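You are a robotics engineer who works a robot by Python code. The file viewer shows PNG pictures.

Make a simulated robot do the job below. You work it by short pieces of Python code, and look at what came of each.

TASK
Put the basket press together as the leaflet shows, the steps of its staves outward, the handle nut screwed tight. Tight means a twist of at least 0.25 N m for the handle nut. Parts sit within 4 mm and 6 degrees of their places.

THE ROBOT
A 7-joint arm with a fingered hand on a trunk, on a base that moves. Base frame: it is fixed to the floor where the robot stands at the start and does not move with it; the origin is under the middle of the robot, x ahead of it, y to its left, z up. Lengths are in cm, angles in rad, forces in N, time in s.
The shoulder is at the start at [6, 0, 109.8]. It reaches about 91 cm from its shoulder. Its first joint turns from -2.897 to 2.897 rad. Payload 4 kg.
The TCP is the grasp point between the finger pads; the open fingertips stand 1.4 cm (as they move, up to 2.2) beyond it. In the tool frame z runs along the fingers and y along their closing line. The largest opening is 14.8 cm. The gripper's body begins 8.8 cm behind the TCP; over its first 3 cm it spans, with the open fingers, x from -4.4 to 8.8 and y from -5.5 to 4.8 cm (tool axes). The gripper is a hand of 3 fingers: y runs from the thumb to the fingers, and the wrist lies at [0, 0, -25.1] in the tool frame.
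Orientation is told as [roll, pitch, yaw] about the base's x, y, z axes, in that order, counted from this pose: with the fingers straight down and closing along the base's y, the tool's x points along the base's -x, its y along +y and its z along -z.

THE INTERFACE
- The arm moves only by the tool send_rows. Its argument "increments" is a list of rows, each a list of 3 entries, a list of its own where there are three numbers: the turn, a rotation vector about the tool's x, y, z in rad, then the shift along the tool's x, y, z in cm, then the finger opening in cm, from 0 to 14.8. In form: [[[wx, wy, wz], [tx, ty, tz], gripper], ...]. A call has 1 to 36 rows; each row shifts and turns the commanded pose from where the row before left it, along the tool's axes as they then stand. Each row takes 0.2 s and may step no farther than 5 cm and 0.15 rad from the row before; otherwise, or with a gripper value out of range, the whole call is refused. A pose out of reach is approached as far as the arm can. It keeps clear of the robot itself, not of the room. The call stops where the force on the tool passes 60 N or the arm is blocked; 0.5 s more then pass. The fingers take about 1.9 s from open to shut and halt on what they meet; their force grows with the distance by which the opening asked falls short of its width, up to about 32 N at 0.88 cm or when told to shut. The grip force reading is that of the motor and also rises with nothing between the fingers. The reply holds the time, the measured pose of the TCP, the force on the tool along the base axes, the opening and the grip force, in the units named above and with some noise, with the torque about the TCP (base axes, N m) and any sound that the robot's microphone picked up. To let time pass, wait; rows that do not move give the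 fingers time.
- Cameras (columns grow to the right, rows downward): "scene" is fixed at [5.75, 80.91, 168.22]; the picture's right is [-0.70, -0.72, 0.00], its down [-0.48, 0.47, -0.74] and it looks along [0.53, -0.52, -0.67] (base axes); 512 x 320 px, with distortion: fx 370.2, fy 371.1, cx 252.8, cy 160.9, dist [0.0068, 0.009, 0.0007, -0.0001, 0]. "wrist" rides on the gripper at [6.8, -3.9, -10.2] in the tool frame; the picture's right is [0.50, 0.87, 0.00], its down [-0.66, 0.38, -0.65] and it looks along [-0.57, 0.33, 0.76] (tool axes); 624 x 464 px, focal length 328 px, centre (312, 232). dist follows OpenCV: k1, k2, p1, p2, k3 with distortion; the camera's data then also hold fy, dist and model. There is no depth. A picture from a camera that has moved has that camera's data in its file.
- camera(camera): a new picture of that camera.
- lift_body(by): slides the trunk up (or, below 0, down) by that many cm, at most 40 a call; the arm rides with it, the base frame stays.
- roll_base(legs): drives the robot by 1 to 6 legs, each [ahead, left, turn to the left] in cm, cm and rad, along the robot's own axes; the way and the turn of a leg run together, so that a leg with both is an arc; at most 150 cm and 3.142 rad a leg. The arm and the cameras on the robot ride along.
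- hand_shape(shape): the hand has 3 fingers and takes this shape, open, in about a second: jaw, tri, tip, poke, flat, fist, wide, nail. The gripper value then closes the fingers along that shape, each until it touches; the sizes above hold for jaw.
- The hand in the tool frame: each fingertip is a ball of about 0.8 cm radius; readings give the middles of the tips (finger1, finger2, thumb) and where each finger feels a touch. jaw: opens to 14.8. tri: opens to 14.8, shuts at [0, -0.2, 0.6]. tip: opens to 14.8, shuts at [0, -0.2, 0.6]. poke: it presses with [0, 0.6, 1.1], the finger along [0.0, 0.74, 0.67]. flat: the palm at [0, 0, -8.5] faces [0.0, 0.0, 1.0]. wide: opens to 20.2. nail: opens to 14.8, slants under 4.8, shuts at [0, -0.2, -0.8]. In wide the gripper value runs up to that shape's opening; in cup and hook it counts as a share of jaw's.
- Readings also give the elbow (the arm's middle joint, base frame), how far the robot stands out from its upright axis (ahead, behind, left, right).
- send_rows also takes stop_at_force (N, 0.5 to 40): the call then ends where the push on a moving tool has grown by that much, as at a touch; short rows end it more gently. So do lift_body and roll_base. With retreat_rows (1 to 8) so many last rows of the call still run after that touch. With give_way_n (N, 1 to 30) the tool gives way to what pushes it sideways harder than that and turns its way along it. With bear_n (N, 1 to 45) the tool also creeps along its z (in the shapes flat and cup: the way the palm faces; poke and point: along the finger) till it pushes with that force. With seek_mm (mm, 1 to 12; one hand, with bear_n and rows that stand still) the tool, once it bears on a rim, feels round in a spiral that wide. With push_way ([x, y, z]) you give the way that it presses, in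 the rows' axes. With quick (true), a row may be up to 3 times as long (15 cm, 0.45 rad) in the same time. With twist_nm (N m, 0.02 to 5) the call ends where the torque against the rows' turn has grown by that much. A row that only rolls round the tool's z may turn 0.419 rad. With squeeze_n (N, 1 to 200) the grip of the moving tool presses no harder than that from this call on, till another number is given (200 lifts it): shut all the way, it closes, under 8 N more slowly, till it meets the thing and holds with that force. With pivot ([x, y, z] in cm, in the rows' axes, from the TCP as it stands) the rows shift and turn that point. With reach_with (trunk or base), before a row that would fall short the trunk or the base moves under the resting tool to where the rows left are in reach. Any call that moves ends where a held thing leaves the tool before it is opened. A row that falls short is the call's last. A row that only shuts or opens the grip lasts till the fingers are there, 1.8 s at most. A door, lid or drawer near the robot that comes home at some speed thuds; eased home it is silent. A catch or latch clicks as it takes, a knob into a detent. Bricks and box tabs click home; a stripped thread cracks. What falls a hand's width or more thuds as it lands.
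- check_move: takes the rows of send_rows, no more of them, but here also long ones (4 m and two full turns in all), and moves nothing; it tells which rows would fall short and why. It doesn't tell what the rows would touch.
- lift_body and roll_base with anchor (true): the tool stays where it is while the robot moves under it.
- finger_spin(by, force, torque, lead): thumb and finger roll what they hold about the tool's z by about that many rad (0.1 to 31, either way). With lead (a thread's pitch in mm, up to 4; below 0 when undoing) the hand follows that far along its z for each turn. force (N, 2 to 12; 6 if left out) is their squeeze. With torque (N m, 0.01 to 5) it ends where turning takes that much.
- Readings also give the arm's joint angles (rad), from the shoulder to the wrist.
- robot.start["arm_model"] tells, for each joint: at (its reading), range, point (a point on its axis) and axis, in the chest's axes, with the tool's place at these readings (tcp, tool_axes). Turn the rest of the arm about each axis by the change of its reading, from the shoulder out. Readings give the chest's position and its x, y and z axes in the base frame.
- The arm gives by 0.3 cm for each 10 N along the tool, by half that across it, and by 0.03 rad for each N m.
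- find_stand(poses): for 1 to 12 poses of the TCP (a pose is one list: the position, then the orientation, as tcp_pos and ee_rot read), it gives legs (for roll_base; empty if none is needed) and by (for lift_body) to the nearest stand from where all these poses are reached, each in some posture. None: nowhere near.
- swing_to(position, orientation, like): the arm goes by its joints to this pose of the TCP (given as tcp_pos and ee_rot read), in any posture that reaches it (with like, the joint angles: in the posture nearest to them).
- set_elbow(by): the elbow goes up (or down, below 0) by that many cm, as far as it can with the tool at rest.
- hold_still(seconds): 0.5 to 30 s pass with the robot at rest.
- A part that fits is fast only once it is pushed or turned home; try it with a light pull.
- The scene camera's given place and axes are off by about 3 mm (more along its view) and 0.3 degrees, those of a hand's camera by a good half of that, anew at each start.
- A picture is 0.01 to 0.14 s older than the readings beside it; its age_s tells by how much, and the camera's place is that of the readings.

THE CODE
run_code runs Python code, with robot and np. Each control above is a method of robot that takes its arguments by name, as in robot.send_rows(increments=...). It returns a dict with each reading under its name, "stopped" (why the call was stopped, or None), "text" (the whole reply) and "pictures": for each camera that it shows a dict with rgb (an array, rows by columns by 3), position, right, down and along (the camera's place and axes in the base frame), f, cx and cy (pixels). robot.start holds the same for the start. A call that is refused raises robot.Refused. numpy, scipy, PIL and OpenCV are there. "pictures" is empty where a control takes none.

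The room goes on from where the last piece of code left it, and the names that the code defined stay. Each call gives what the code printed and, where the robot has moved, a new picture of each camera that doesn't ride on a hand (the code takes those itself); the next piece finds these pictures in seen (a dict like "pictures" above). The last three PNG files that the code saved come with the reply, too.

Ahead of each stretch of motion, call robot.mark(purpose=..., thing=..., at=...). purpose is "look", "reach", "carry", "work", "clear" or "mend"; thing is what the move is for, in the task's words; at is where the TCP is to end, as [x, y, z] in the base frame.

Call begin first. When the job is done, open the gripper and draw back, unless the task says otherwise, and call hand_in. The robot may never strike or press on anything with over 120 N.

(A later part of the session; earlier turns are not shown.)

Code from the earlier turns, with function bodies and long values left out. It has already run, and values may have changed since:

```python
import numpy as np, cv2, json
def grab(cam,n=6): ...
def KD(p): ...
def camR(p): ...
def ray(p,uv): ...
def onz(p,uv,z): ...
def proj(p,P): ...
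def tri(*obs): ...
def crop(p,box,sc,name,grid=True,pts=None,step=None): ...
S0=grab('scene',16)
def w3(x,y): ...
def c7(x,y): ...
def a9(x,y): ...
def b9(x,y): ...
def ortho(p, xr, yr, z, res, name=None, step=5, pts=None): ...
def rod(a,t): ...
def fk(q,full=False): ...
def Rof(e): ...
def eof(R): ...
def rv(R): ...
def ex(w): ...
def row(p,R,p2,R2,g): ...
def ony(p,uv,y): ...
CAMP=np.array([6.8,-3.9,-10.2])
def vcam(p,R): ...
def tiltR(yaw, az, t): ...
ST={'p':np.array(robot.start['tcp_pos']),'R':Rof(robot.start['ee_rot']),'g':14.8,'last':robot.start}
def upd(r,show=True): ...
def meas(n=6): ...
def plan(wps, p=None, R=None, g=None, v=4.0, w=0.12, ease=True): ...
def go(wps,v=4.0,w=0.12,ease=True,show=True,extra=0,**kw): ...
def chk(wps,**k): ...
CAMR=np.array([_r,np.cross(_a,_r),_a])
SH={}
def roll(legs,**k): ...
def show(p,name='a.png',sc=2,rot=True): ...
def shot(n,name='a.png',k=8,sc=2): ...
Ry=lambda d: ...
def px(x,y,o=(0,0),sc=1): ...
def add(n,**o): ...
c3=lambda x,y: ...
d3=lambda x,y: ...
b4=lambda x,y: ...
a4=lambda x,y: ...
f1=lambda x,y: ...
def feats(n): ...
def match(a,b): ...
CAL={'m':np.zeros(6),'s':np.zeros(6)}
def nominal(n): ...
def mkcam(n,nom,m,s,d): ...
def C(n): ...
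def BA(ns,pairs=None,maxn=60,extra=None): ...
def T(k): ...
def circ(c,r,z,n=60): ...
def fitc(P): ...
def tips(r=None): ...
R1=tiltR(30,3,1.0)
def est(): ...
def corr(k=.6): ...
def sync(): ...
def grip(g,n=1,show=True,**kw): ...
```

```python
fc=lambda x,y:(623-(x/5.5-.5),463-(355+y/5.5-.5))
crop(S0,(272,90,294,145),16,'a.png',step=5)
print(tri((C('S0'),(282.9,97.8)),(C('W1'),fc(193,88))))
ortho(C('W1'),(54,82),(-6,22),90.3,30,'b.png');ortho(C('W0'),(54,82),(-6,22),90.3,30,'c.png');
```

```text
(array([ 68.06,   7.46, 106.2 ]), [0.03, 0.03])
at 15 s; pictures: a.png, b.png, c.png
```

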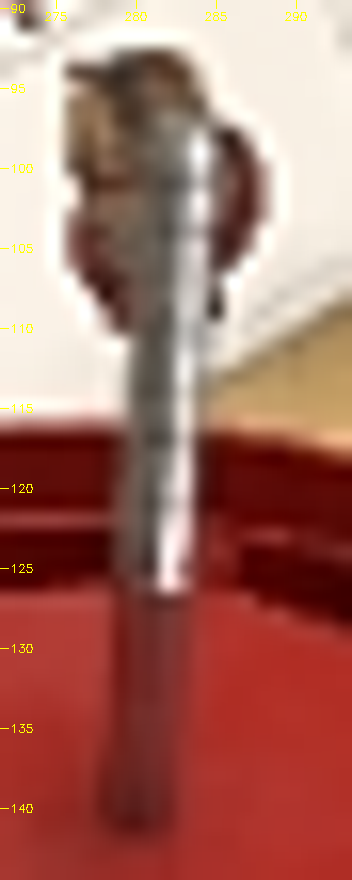

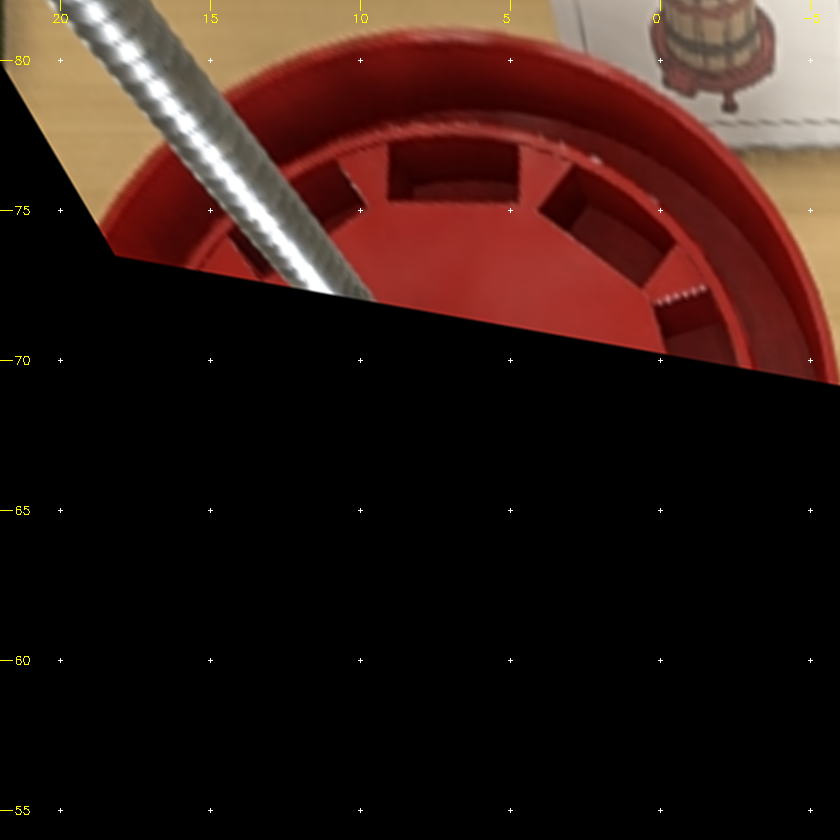

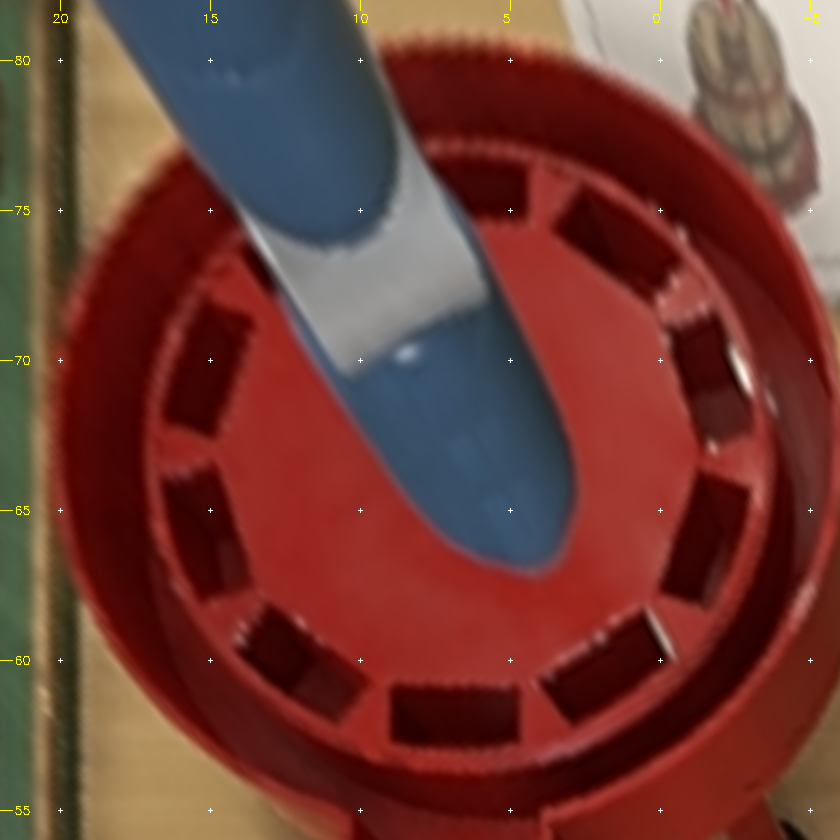

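```python
SP=np.array([68.06,7.46,106.2])
def tcam(n):  # camera of a shot in the tool frame
    c=dict(SH[n]);A=ex(CAL['m'][3:])@CAMR;c.update(position=CAMP+CAL['m'][:3],right=A[0],down=A[1],along=A[2]);return c
h=onz(C('W6'),px(593,421,sc=2),86.42);p,R=nominal('W6');ht=R.T@(h-p);print(h,ht)
Rs=Ry(-20)
tg=np.r_[SP[:2],109.0]-Rs@ht;print(tg)
wp=[([92.6,53.8,90.5],R1,None),([86,46,101],Ry(20),None),([76,25,109],Ry(-5),None),(tg,Rs,None)]
chk(wp)
```

```text
[93.86412747 53.80538654 86.42      ] [-0.27223939 -0.46604747  0.16538776]
[ 67.96357628   7.99105272 109.16538776]
17 every row is in reach
fingertips at the last pose, as now bent (base frame): [[63.3, 13.4, 108.4], [75.3, 9.2, 108.4], [65.1, 0.2, 108.6]]
at 15 s; pictures: scene
```

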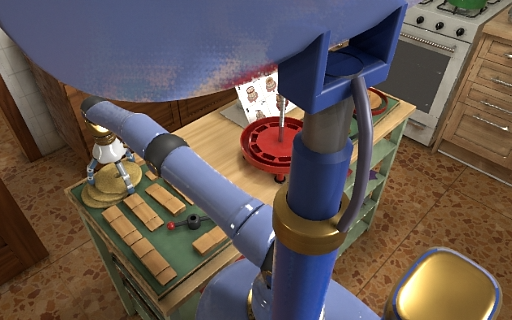

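```python
robot.mark(purpose='carry',thing='press mat',at=[68,8,98.3])
go(wp);corr()
shot('W7');crop(SH['W7'],(230,150,370,270),8,'b.png',pts=proj(C('W7'),np.r_[circ(SP,.7,106.0,16),[SP]]))
```

```text
time_s: 19.1 | tcp_pos: [67.98, 7.99, 109.05] | ee_rot: [0.0, -0.004, -0.349] | contact_force: [0.1, 0.7, -1.6] | ft_torque: [-0.01, 0.02, 0.0] | gripper_width: 13.47 | grip_force: 9.7 | fingertips: [[6.04, 3.18, 0.76], [-6.39, 3.4, 0.6], [0.01, -8.23, 0.64]] | touch: [[5.87, 2.92, 0.69], [-6.1, 3.24, 0.61], [-0.1, -7.98, 0.83]] | joint angles: [0.646, 0.798, -0.38, 0.813, 0.272, 1.562, -2.143] | joints allow a turn about the tool's z of: [5.411, -0.873] | chest position: [21.23, 50.25, 109.78]
at 19 s; pictures: scene, a.png, b.png
```

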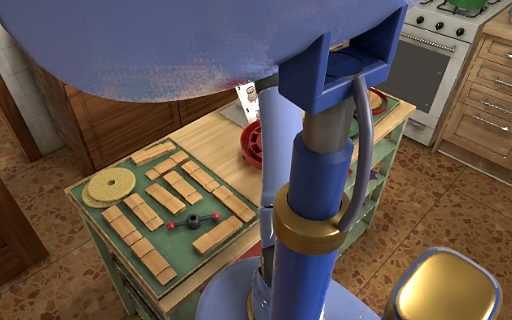

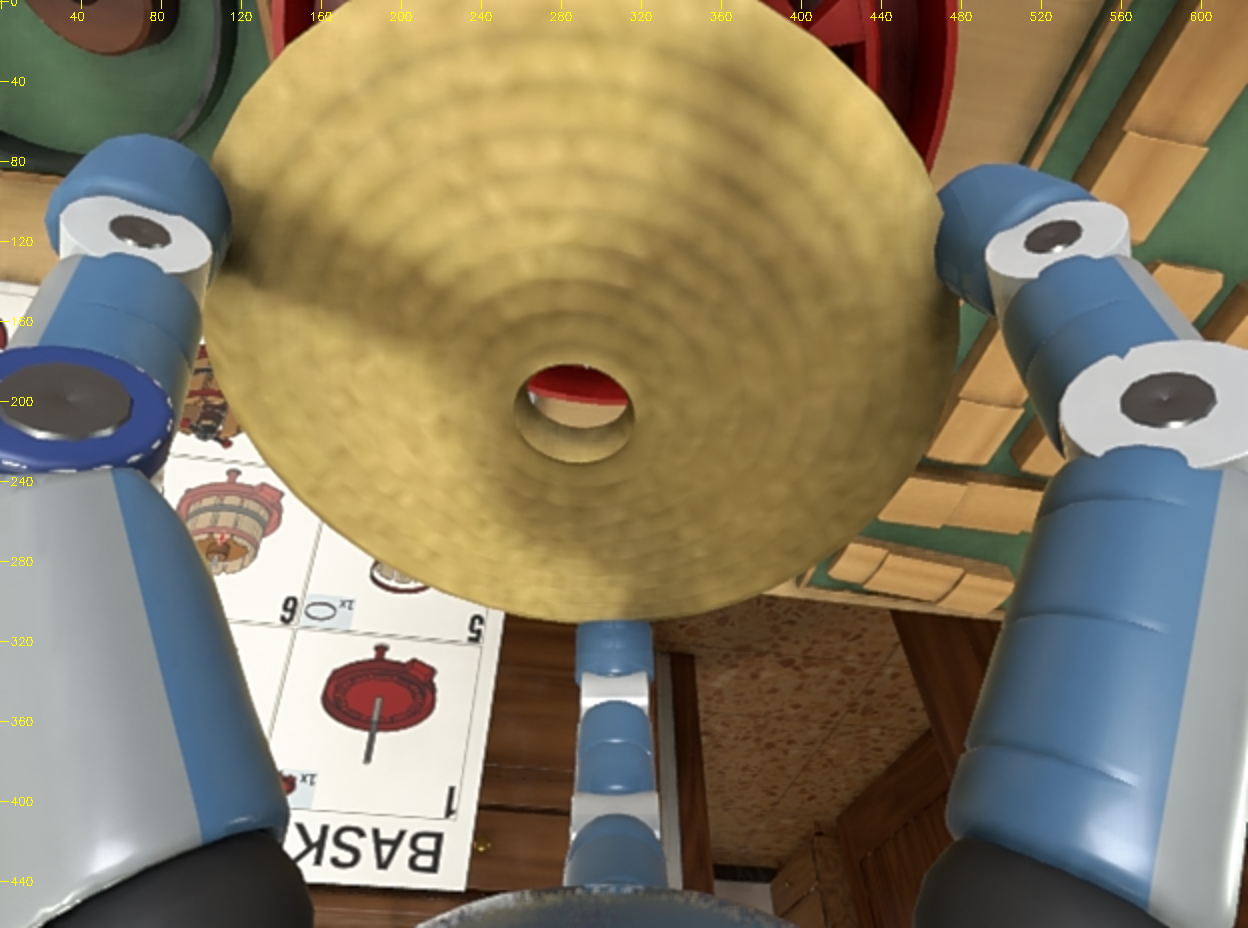

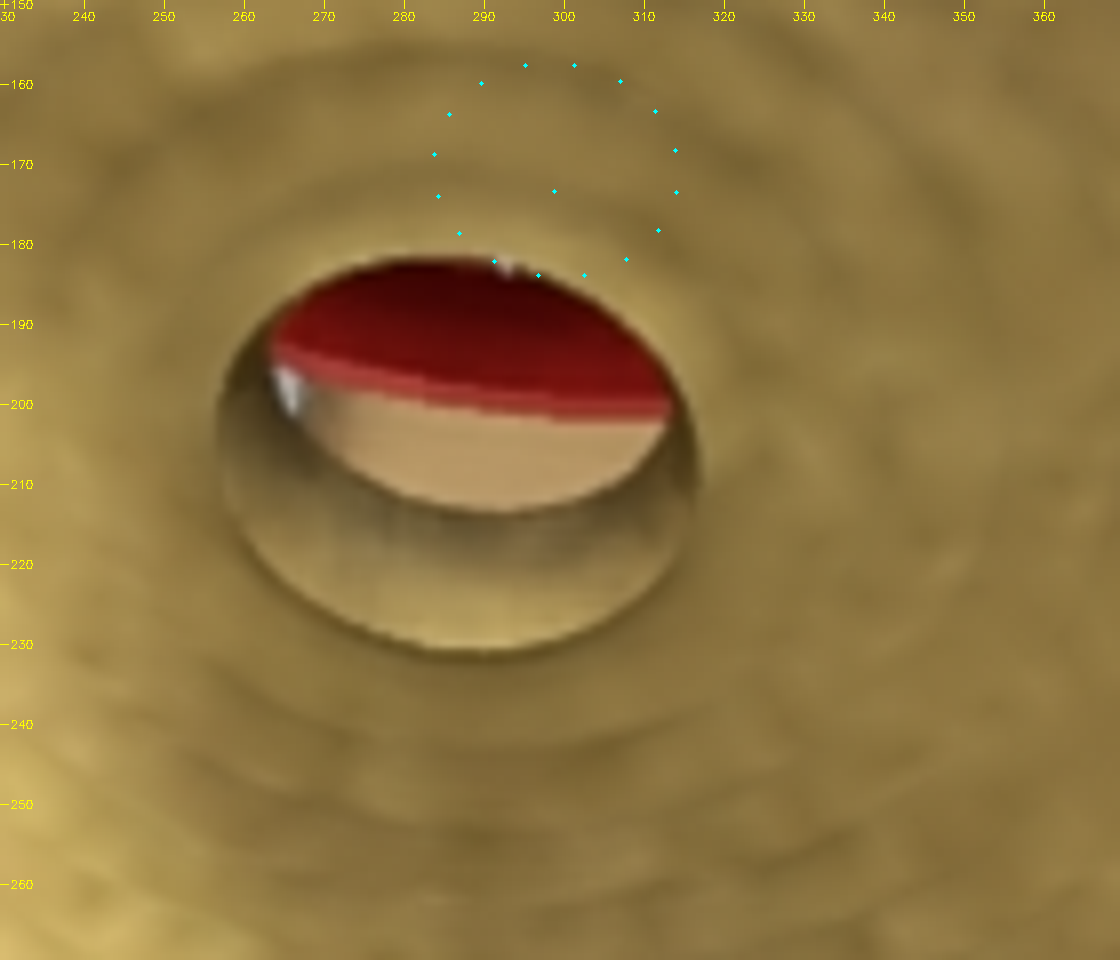

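```python
ht=onz(tcam('W7'),(286.8,206.5),0.165);print(ht)
tg=np.r_[SP[:2],0]-Rs@ht
go([([tg[0],tg[1],107.9],Rs,None),([tg[0],tg[1],105],Rs,None)],v=1,stop_at_force=4)
shot('W8')
```

```text
[-0.30186062 -0.85550637  0.165     ]
time_s: 21.4 | tcp_pos: [67.94, 8.39, 104.96] | ee_rot: [-0.002, -0.002, -0.349] | contact_force: [0.0, -0.2, -0.3] | ft_torque: [0.02, 0.01, 0.0] | gripper_width: 13.45 | grip_force: 9.6 | fingertips: [[6.04, 3.18, 0.76], [-6.4, 3.43, 0.67], [0.01, -8.23, 0.64]] | touch: [[5.79, 2.96, 0.75], [-6.23, 3.26, 0.58], [-0.12, -8.01, 0.81]] | joint angles: [0.62, 0.785, -0.372, 0.967, 0.264, 1.424, -2.152] | joints allow a turn about the tool's z of: [5.411, -1.047] | chest position: [21.24, 50.22, 109.78]
at 21 s; pictures: scene, a.png
```

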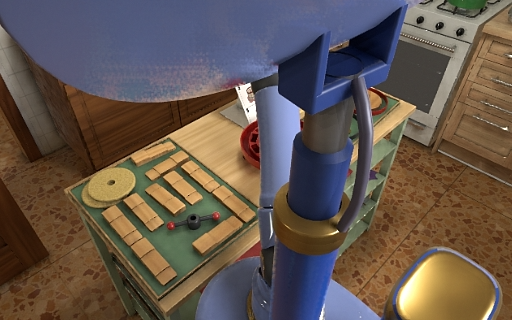

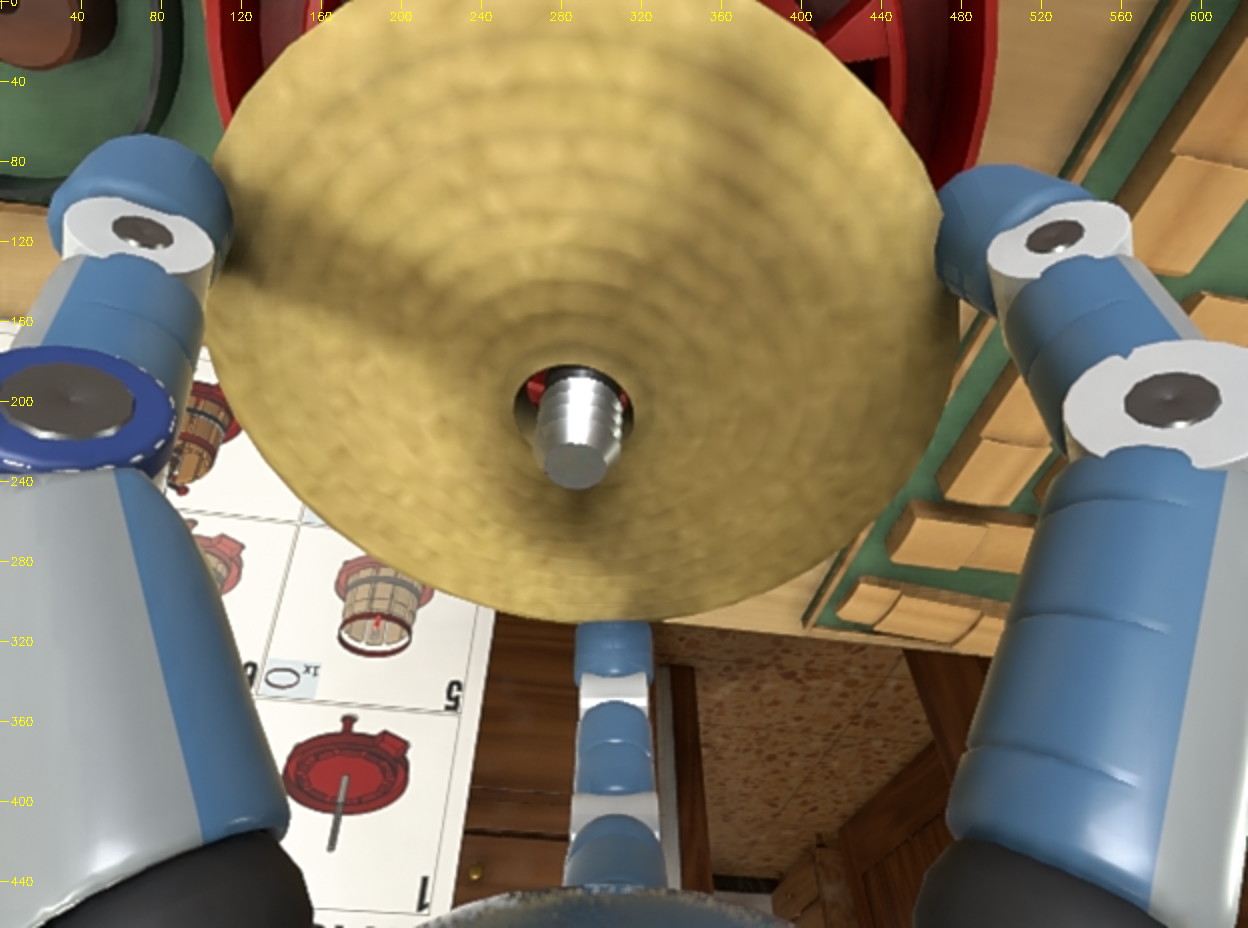

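```python
add('sp',S0=(282.9,97.8),W1=fc(193,88),W8=px(577,466,sc=2))
go([([tg[0],tg[1],98.3],Rs,None)],v=1.5,stop_at_force=4)
robot.mark(purpose='clear',thing='press mat',at=[tg[0],tg[1],109])
grip(16.6)
go([([tg[0],tg[1],109.5],Rs,None)]);corr()
shot('W9')
```

```text
time_s: 24.6 | tcp_pos: [68.06, 8.38, 98.3] | ee_rot: [0.002, 0.005, -0.349] | contact_force: [0.1, 0.4, -1.5] | ft_torque: [0.05, -0.02, -0.01] | gripper_width: 13.64 | grip_force: 9.7 | fingertips: [[6.04, 3.1, 0.79], [-6.25, 3.43, 0.63], [0.01, -8.23, 0.64]] | touch: [[5.8, 2.92, 0.65], [-6.12, 3.19, 0.73], [-0.11, -8.03, 0.82]] | joint angles: [0.616, 0.829, -0.349, 1.1, 0.267, 1.258, -2.166] | joints allow a turn about the tool's z of: [5.585, -1.047] | chest position: [21.23, 50.23, 109.78]
time_s: 26.4 | tcp_pos: [68.06, 8.39, 98.32] | ee_rot: [0.002, 0.005, -0.349] | contact_force: [0.8, 1.1, 0.3] | mean force: [-0.08, 0.07, -0.09] | ft_torque: [-0.02, 0.0, 0.01] | gripper_width: 16.27 | grip_force: 0.1 | fingertips: [[7.88, 4.56, 0.12], [-7.71, 4.5, 0.1], [-0.02, -9.18, 0.1]] | joint angles: [0.614, 0.829, -0.349, 1.1, 0.267, 1.258, -2.164] | joints allow a turn about the tool's z of: [5.585, -1.047] | chest position: [21.23, 50.23, 109.78]
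time_s: 27.6 | tcp_pos: [67.82, 8.27, 109.48] | ee_rot: [0.0, 0.001, -0.349] | contact_force: [-0.2, -0.7, -0.8] | ft_torque: [0.0, 0.03, -0.02] | gripper_width: 16.27 | grip_force: 0.1 | fingertips: [[7.88, 4.56, 0.12], [-7.71, 4.5, 0.1], [-0.02, -9.18, 0.1]] | joint angles: [0.66, 0.794, -0.34, 0.803, 0.239, 1.576, -2.126] | joints allow a turn about the tool's z of: [5.411, -0.873] | chest position: [21.24, 50.22, 109.78]
at 28 s; pictures: scene, a.png
```

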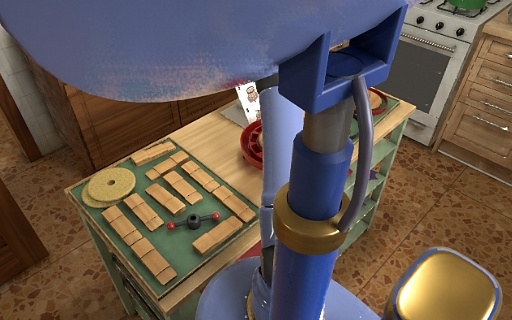

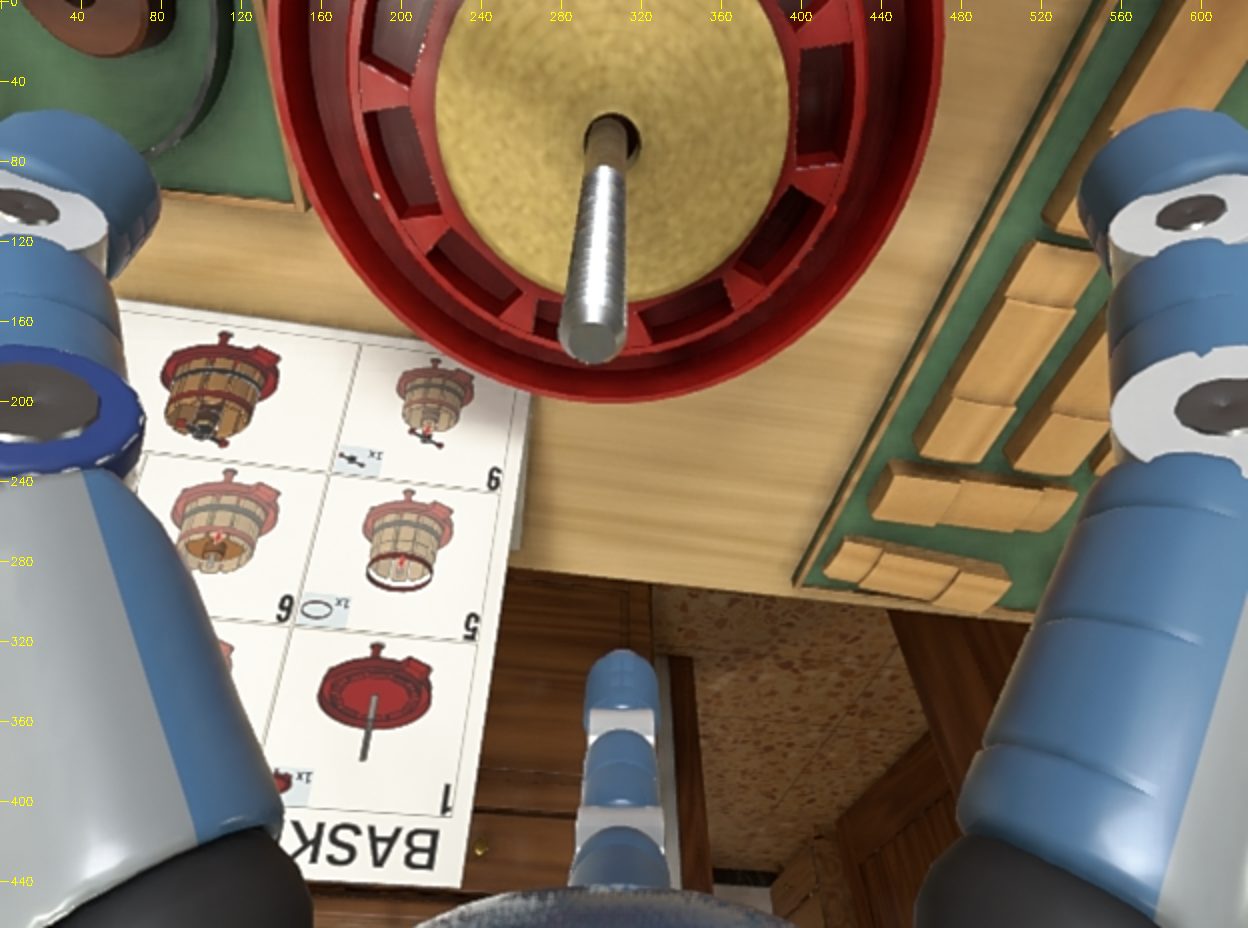

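```python
add('sp',W9=px(592,341,sc=2))
robot.mark(purpose='reach',thing='press mat',at=[93.3,56.2,85.4])
R2=tiltR(13,5,1.0)
go([([76,25,109],Ry(-8),None),([86,46,100],Ry(8),None),([92,55.3,91.5],R2,None)]);corr()
shot('W10');ortho(C('W10'),(80,105),(44,68),85.2,30,'b.png');
```

```text
time_s: 31.3 | tcp_pos: [91.96, 55.17, 91.57] | ee_rot: [0.0, -0.014, 0.221] | contact_force: [-0.5, 0.1, -0.3] | ft_torque: [0.0, -0.03, 0.0] | gripper_width: 16.27 | grip_force: 0.1 | fingertips: [[7.88, 4.56, 0.12], [-7.71, 4.5, 0.1], [-0.02, -9.18, 0.1]] | joint angles: [-0.126, 1.166, -0.154, 0.62, 0.147, 1.347, -1.763] | joints allow a turn about the tool's z of: [4.887, -1.396] | chest position: [21.23, 50.24, 109.83]
at 31 s; pictures: scene, a.png, b.png
```

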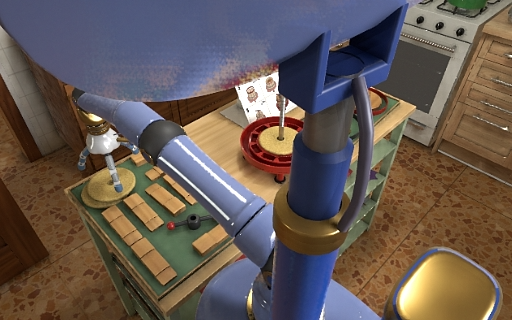

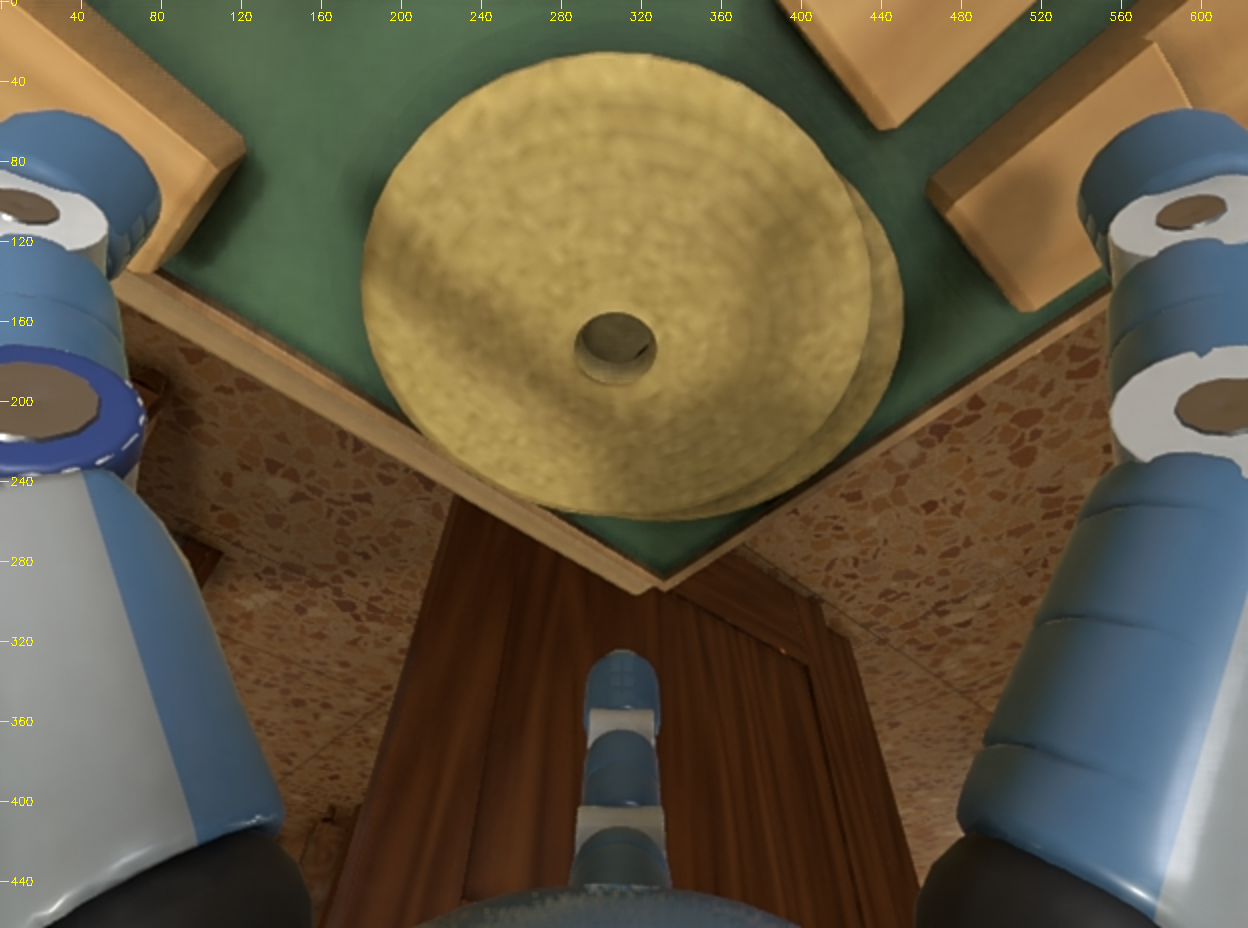

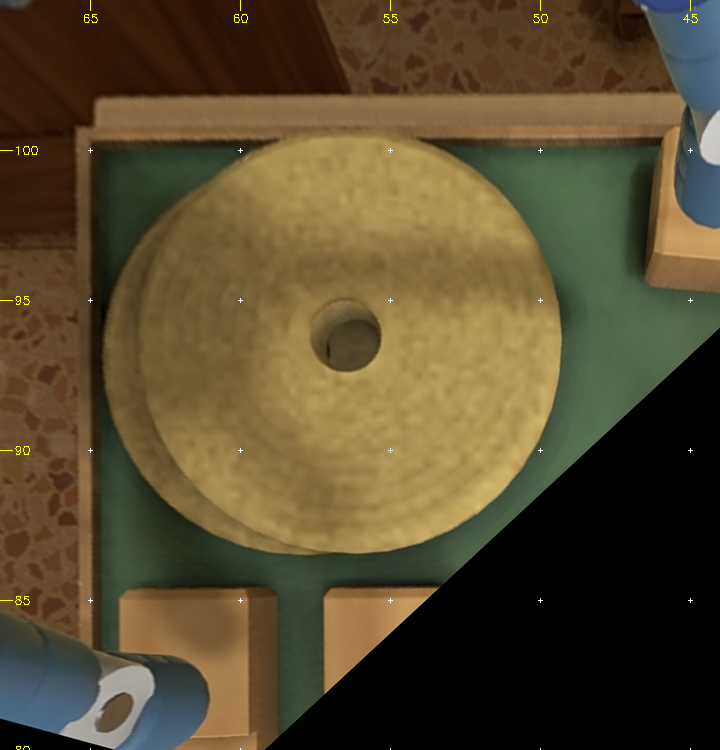

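```python
R2=tiltR(14,5,0.7)
w=[([93.4,56.3,88],R2,None),([93.5,56.35,85.4],R2,None)]
chk(w)
r=go(w,v=1.5,stop_at_force=6);print(tips())
if not r['stopped']:
    grip(12.5,squeeze_n=10);print(tips())
    robot.mark(purpose='carry',thing='press mat',at=[68,8,98.3])
    go([([92.8,56,89.5],R2,None),([86,46,101],Ry(8),None),([76,25,109],Ry(-8),None),([68,7.8,109.1],Rs,None)]);corr()
    shot('W11')
```

```text
3 every row is in reach
fingertips at the last pose, as now bent (base frame): [[84.8, 58.8, 85.2], [100.0, 62.7, 85.4], [95.8, 47.6, 85.4]]
time_s: 34.3 | tcp_pos: [93.51, 56.24, 85.2] | ee_rot: [-0.007, -0.013, 0.248] | contact_force: [-0.5, 0.4, -1.2] | ft_torque: [-0.02, 0.0, -0.01] | gripper_width: 16.27 | grip_force: 0.0 | fingertips: [[7.88, 4.56, 0.12], [-7.71, 4.5, 0.1], [-0.02, -9.18, 0.1]] | joint angles: [-0.124, 1.375, -0.143, 0.387, 0.138, 1.367, -1.752] | joints allow a turn about the tool's z of: [4.887, -1.222] | chest position: [21.26, 50.24, 109.83]
[[84.75 58.73 84.95]
 [99.88 62.49 85.17]
 [95.78 47.35 85.16]]
time_s: 35.4 | tcp_pos: [93.44, 56.53, 85.33] | ee_rot: [-0.007, -0.016, 0.25] | contact_force: [-1.2, 1.4, 0.2] | mean force: [-0.13, 0.23, 0.11] | ft_torque: [0.02, 0.03, 0.04] | gripper_width: 13.88 | grip_force: 9.5 | fingertips: [[6.51, 3.6, 0.73], [-6.61, 3.59, 0.67], [-0.03, -7.98, 0.58]] | touch: [[6.01, 3.28, 0.63], [-6.06, 3.44, 0.67], [0.02, -7.29, 0.5]] | joint angles: [-0.124, 1.374, -0.143, 0.389, 0.138, 1.367, -1.752] | joints allow a turn about the tool's z of: [4.887, -1.222] | chest position: [21.23, 50.25, 109.84]
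[[86.26 58.41 84.47]
 [98.97 61.64 84.74]
 [95.45 48.8  84.81]]
time_s: 39.7 | tcp_pos: [68.08, 7.75, 108.79] | ee_rot: [-0.006, -0.003, -0.344] | contact_force: [0.0, 0.1, 0.3] | ft_torque: [0.01, -0.02, 0.04] | gripper_width: 13.66 | grip_force: 10.2 | fingertips: [[6.39, 3.51, 0.61], [-6.46, 3.58, 0.56], [-0.03, -7.98, 0.58]] | touch: [[5.94, 3.13, 0.58], [-6.04, 3.22, 0.56], [0.0, -7.45, 0.64]] | joint angles: [0.654, 0.798, -0.353, 0.82, 0.248, 1.548, -2.14] | joints allow a turn about the tool's z of: [5.411, -0.873] | chest position: [21.24, 50.23, 109.87]
at 40 s; pictures: scene, a.png
```

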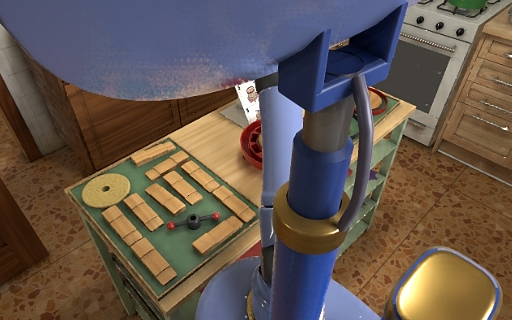

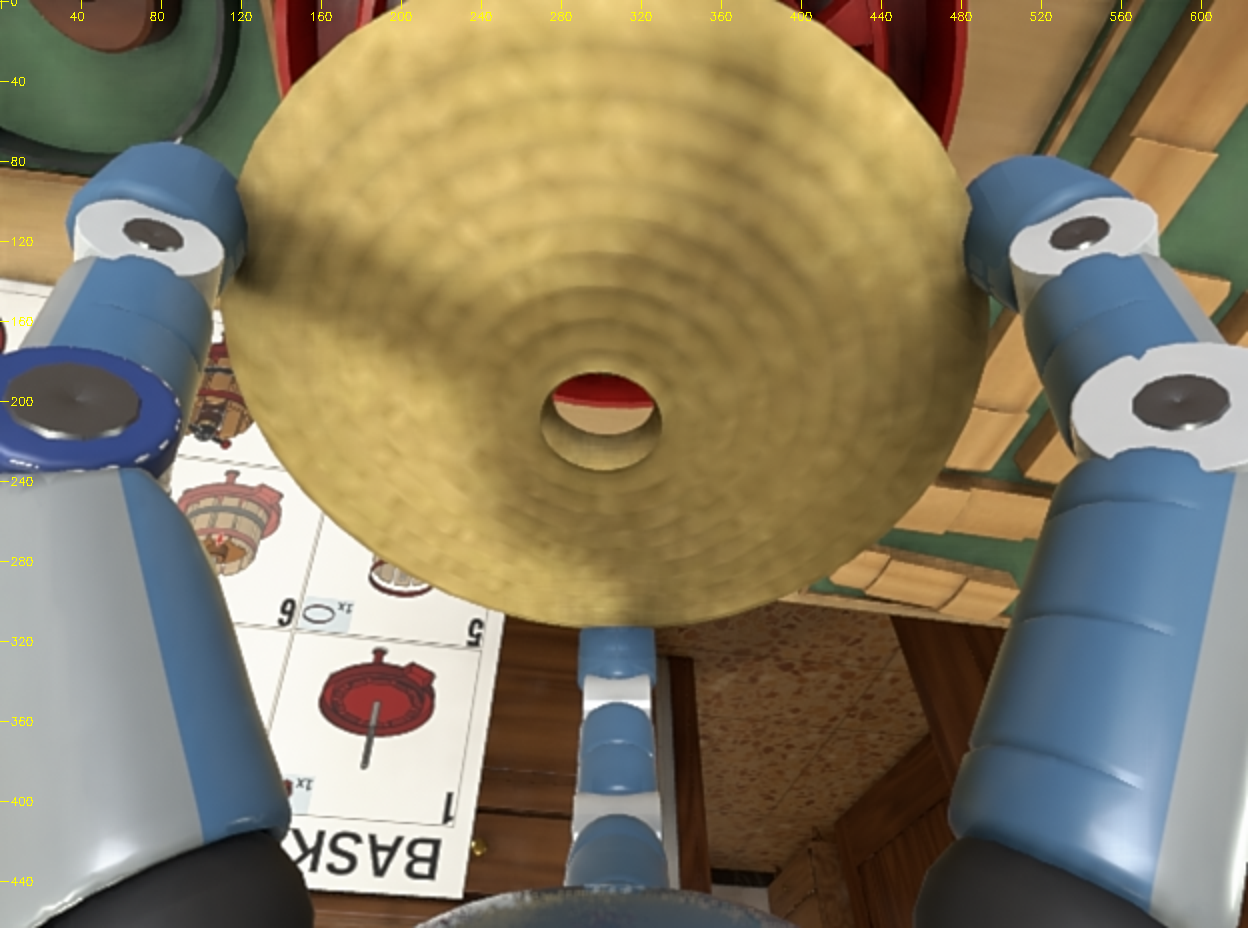

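```python
print(T('sp'))
ht=onz(tcam('W11'),px(602,421,sc=2),0.165);print(ht)
tg=np.r_[SP[:2],0]-Rs@ht
r=go([([tg[0],tg[1],107.8],Rs,None),([tg[0],tg[1],105],Rs,None),([tg[0],tg[1],98.3],Rs,None)],v=1,stop_at_force=4)
if not r['stopped']:
    robot.mark(purpose='clear',thing='press mat',at=[tg[0],tg[1],109])
    grip(16.0)
    go([([tg[0],tg[1],109.5],Rs,None)]);corr()
shot('W12')
```

```text
(array([ 68.05,   7.54, 106.22]), [0.06, 0.08, 0.07, 0.04])
[-0.18327749 -0.31378608  0.165     ]
time_s: 44.5 | tcp_pos: [68.26, 7.88, 98.33] | ee_rot: [0.003, 0.001, -0.35] | contact_force: [-1.4, 0.0, -1.5] | ft_torque: [0.0, 0.02, 0.02] | gripper_width: 13.81 | grip_force: 10.5 | fingertips: [[6.41, 3.41, 0.51], [-6.37, 3.55, 0.58], [0.0, -8.01, 0.67]] | touch: [[5.95, 3.07, 0.51], [-5.99, 3.12, 0.56], [0.03, -7.52, 0.72]] | joint angles: [0.62, 0.845, -0.36, 1.068, 0.281, 1.274, -2.175] | joints allow a turn about the tool's z of: [5.585, -1.047] | chest position: [21.23, 50.22, 109.84]
time_s: 46.1 | tcp_pos: [68.26, 7.89, 98.35] | ee_rot: [0.003, 0.001, -0.35] | contact_force: [-0.2, -0.4, 0.2] | mean force: [0.17, -0.2, -0.26] | ft_torque: [0.0, 0.01, 0.01] | gripper_width: 15.95 | grip_force: 0.1 | fingertips: [[7.62, 4.43, 0.33], [-7.67, 4.35, 0.27], [0.07, -8.66, 0.3]] | joint angles: [0.62, 0.845, -0.36, 1.068, 0.281, 1.274, -2.175] | joints allow a turn about the tool's z of: [5.585, -1.047] | chest position: [21.23, 50.23, 109.84]
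time_s: 47.4 | tcp_pos: [68.22, 7.78, 109.83] | ee_rot: [0.001, 0.001, -0.35] | contact_force: [-0.2, -0.3, -0.4] | ft_torque: [-0.02, 0.03, -0.01] | gripper_width: 15.83 | grip_force: 0.1 | fingertips: [[7.62, 4.43, 0.33], [-7.66, 4.42, 0.37], [0.07, -8.66, 0.3]] | joint angles: [0.665, 0.815, -0.349, 0.754, 0.255, 1.604, -2.128] | joints allow a turn about the tool's z of: [5.411, -0.873] | chest position: [21.25, 50.22, 109.84]
at 47 s; pictures: scene, a.png
```

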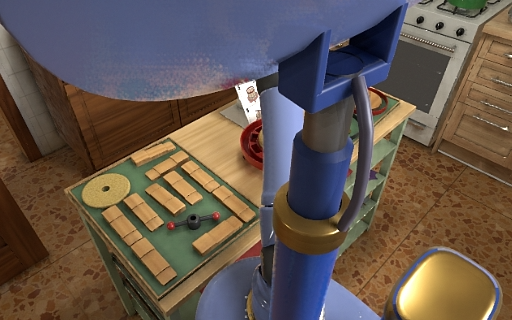

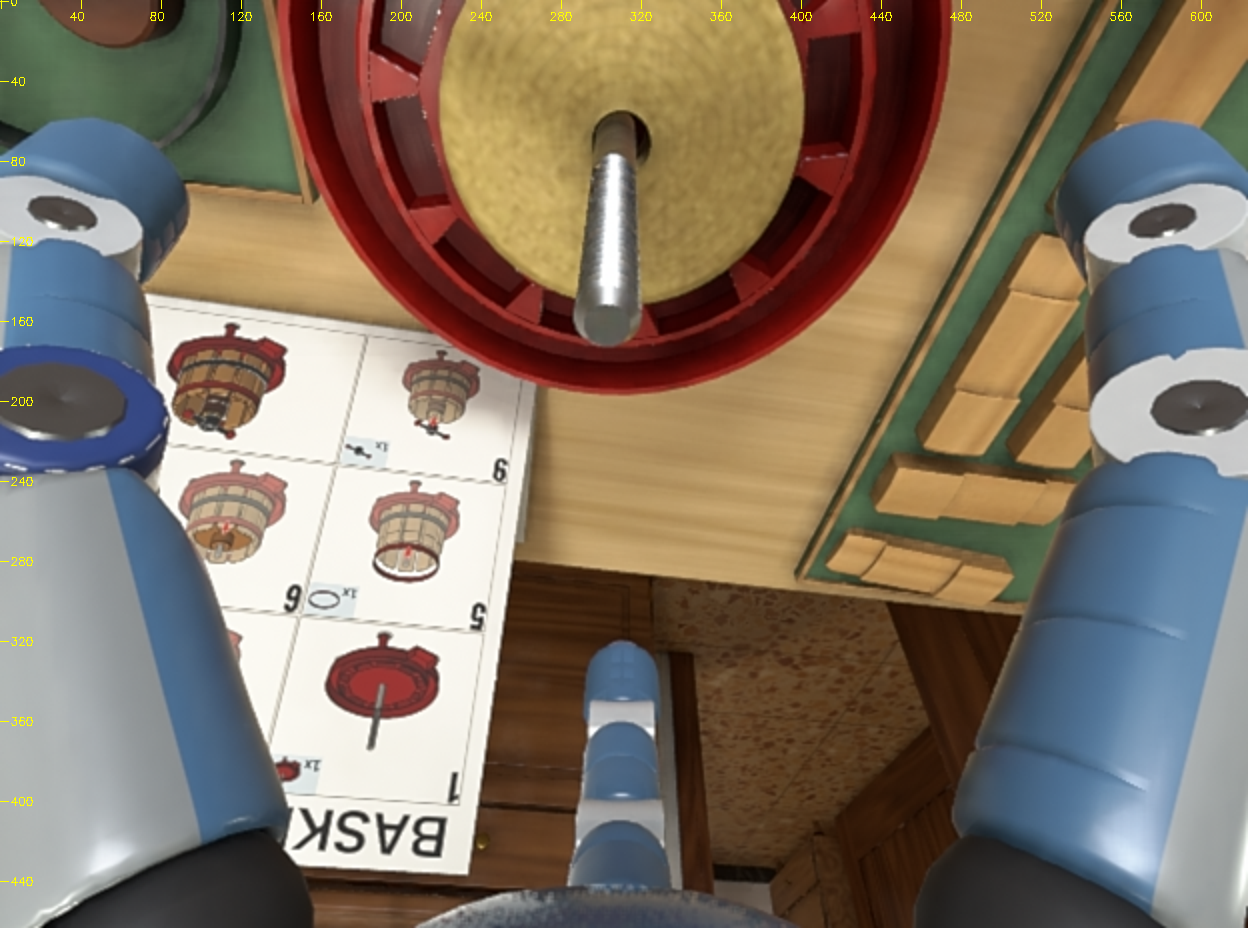

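```python
add('sp',W12=px(607,322,sc=2))
robot.mark(purpose='reach',thing='press mat',at=[93.3,58.2,84.3])
R3=tiltR(26,7,1.0)
go([([76,25,109],Ry(-5),None),([86,47,100],Ry(15),None),([92.5,57.7,88.5],R3,15.8)]);corr()
shot('W13');ortho(C('W13'),(80,105),(46,70),84.0,30,'b.png');
chk([([93.3,58.3,84.3],R3,None)])
```

```text
time_s: 51.3 | tcp_pos: [92.45, 57.84, 88.68] | ee_rot: [-0.004, -0.017, 0.455] | contact_force: [0.1, -0.3, 0.6] | ft_torque: [-0.02, -0.03, 0.01] | gripper_width: 15.9 | grip_force: 0.1 | fingertips: [[7.62, 4.43, 0.33], [-7.66, 4.42, 0.37], [0.05, -8.71, 0.38]] | joint angles: [-0.148, 1.239, -0.113, 0.562, 0.113, 1.328, -1.941] | joints allow a turn about the tool's z of: [5.061, -1.047] | chest position: [21.23, 50.25, 109.81]
2 every row is in reach
fingertips at the last pose, as now bent (base frame): [[84.6, 58.9, 83.9], [98.2, 65.6, 84.2], [97.1, 50.5, 84.1]]
at 51 s; pictures: scene, a.png, b.png
```

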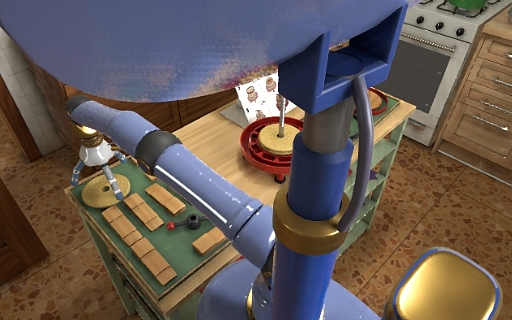

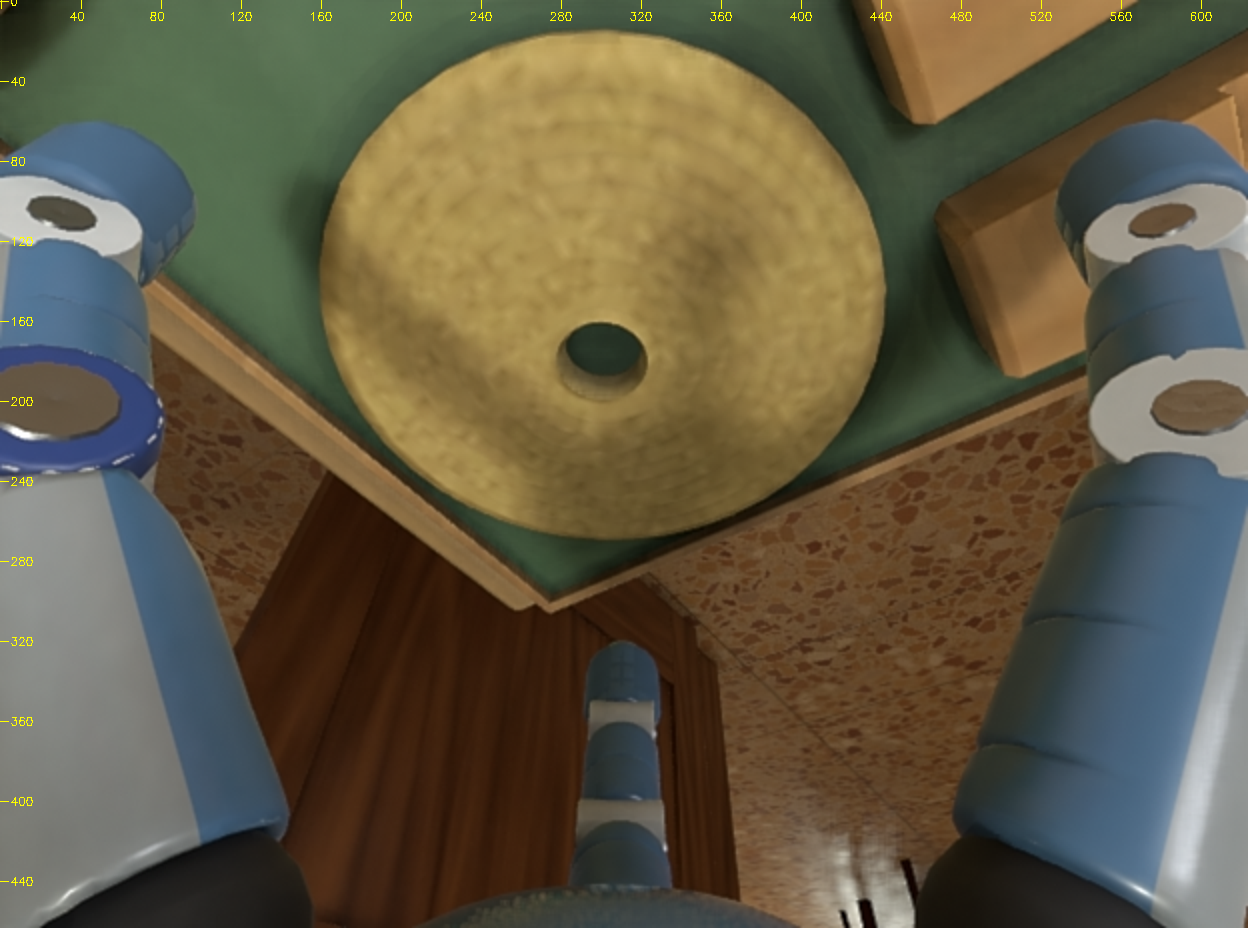

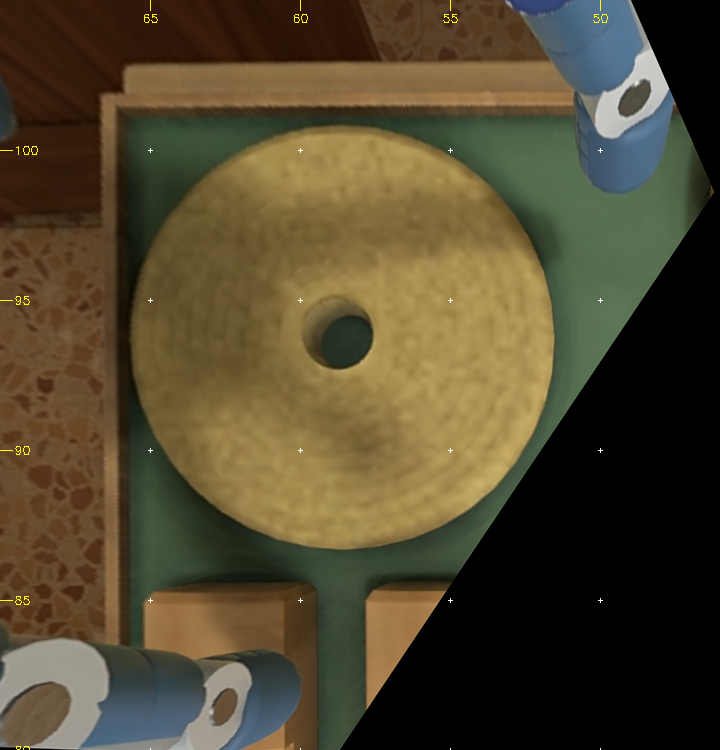

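```python
w=[([93.45,58.45,86.3],R3,None),([93.5,58.45,84.35],R3,None)]
r=go(w,v=1.5,stop_at_force=5);print(tips())
if not r['stopped']:
    grip(12.5,squeeze_n=10);print(tips())
    robot.mark(purpose='carry',thing='press mat',at=[68,8,98.3])
    go([([93,58.1,88.5],R3,None),([86,47,101],Ry(15),None),([76,25,109],Ry(-5),None),([68,7.8,109.1],Rs,None)]);corr()
    shot('W14')
```

```text
time_s: 53.5 | tcp_pos: [93.43, 58.45, 84.4] | ee_rot: [-0.002, -0.019, 0.455] | contact_force: [-0.4, -1.2, -0.4] | ft_torque: [-0.04, 0.02, 0.01] | gripper_width: 15.9 | grip_force: 0.1 | fingertips: [[7.62, 4.43, 0.33], [-7.66, 4.42, 0.37], [0.05, -8.71, 0.38]] | joint angles: [-0.143, 1.412, -0.108, 0.337, 0.112, 1.377, -1.92] | joints allow a turn about the tool's z of: [5.061, -1.047] | chest position: [21.24, 50.24, 109.81]
[[84.65 59.08 83.92]
 [98.37 65.79 84.17]
 [97.22 50.61 84.04]]
time_s: 54.7 | tcp_pos: [93.37, 58.47, 84.52] | ee_rot: [-0.001, -0.02, 0.454] | contact_force: [-1.3, 1.0, 2.0] | mean force: [-0.23, 0.21, 0.37] | ft_torque: [0.0, -0.09, -0.01] | gripper_width: 13.89 | grip_force: 9.8 | fingertips: [[6.4, 3.55, 0.77], [-6.57, 3.69, 0.63], [-0.04, -8.01, 0.61]] | touch: [[6.0, 3.24, 0.74], [-6.21, 3.5, 0.9], [-0.08, -7.47, 0.77]] | joint angles: [-0.143, 1.408, -0.108, 0.339, 0.113, 1.375, -1.922] | joints allow a turn about the tool's z of: [5.061, -1.047] | chest position: [21.22, 50.25, 109.82]
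[[86.08 58.86 83.62]
 [97.67 64.67 84.02]
 [96.93 51.29 83.92]]
time_s: 58.9 | tcp_pos: [68.0, 7.69, 108.88] | ee_rot: [0.002, -0.004, -0.348] | contact_force: [-0.2, -0.4, -1.2] | ft_torque: [0.03, 0.01, -0.01] | gripper_width: 13.88 | grip_force: 10.0 | fingertips: [[6.21, 3.36, 0.63], [-6.45, 3.63, 0.66], [-0.06, -7.9, 0.56]] | touch: [[5.84, 3.07, 0.79], [-6.13, 3.46, 1.05], [-0.12, -7.38, 1.03]] | joint angles: [0.656, 0.806, -0.361, 0.806, 0.26, 1.559, -2.142] | joints allow a turn about the tool's z of: [5.411, -0.873] | chest position: [21.23, 50.23, 109.8]
at 59 s; pictures: scene, a.png
```

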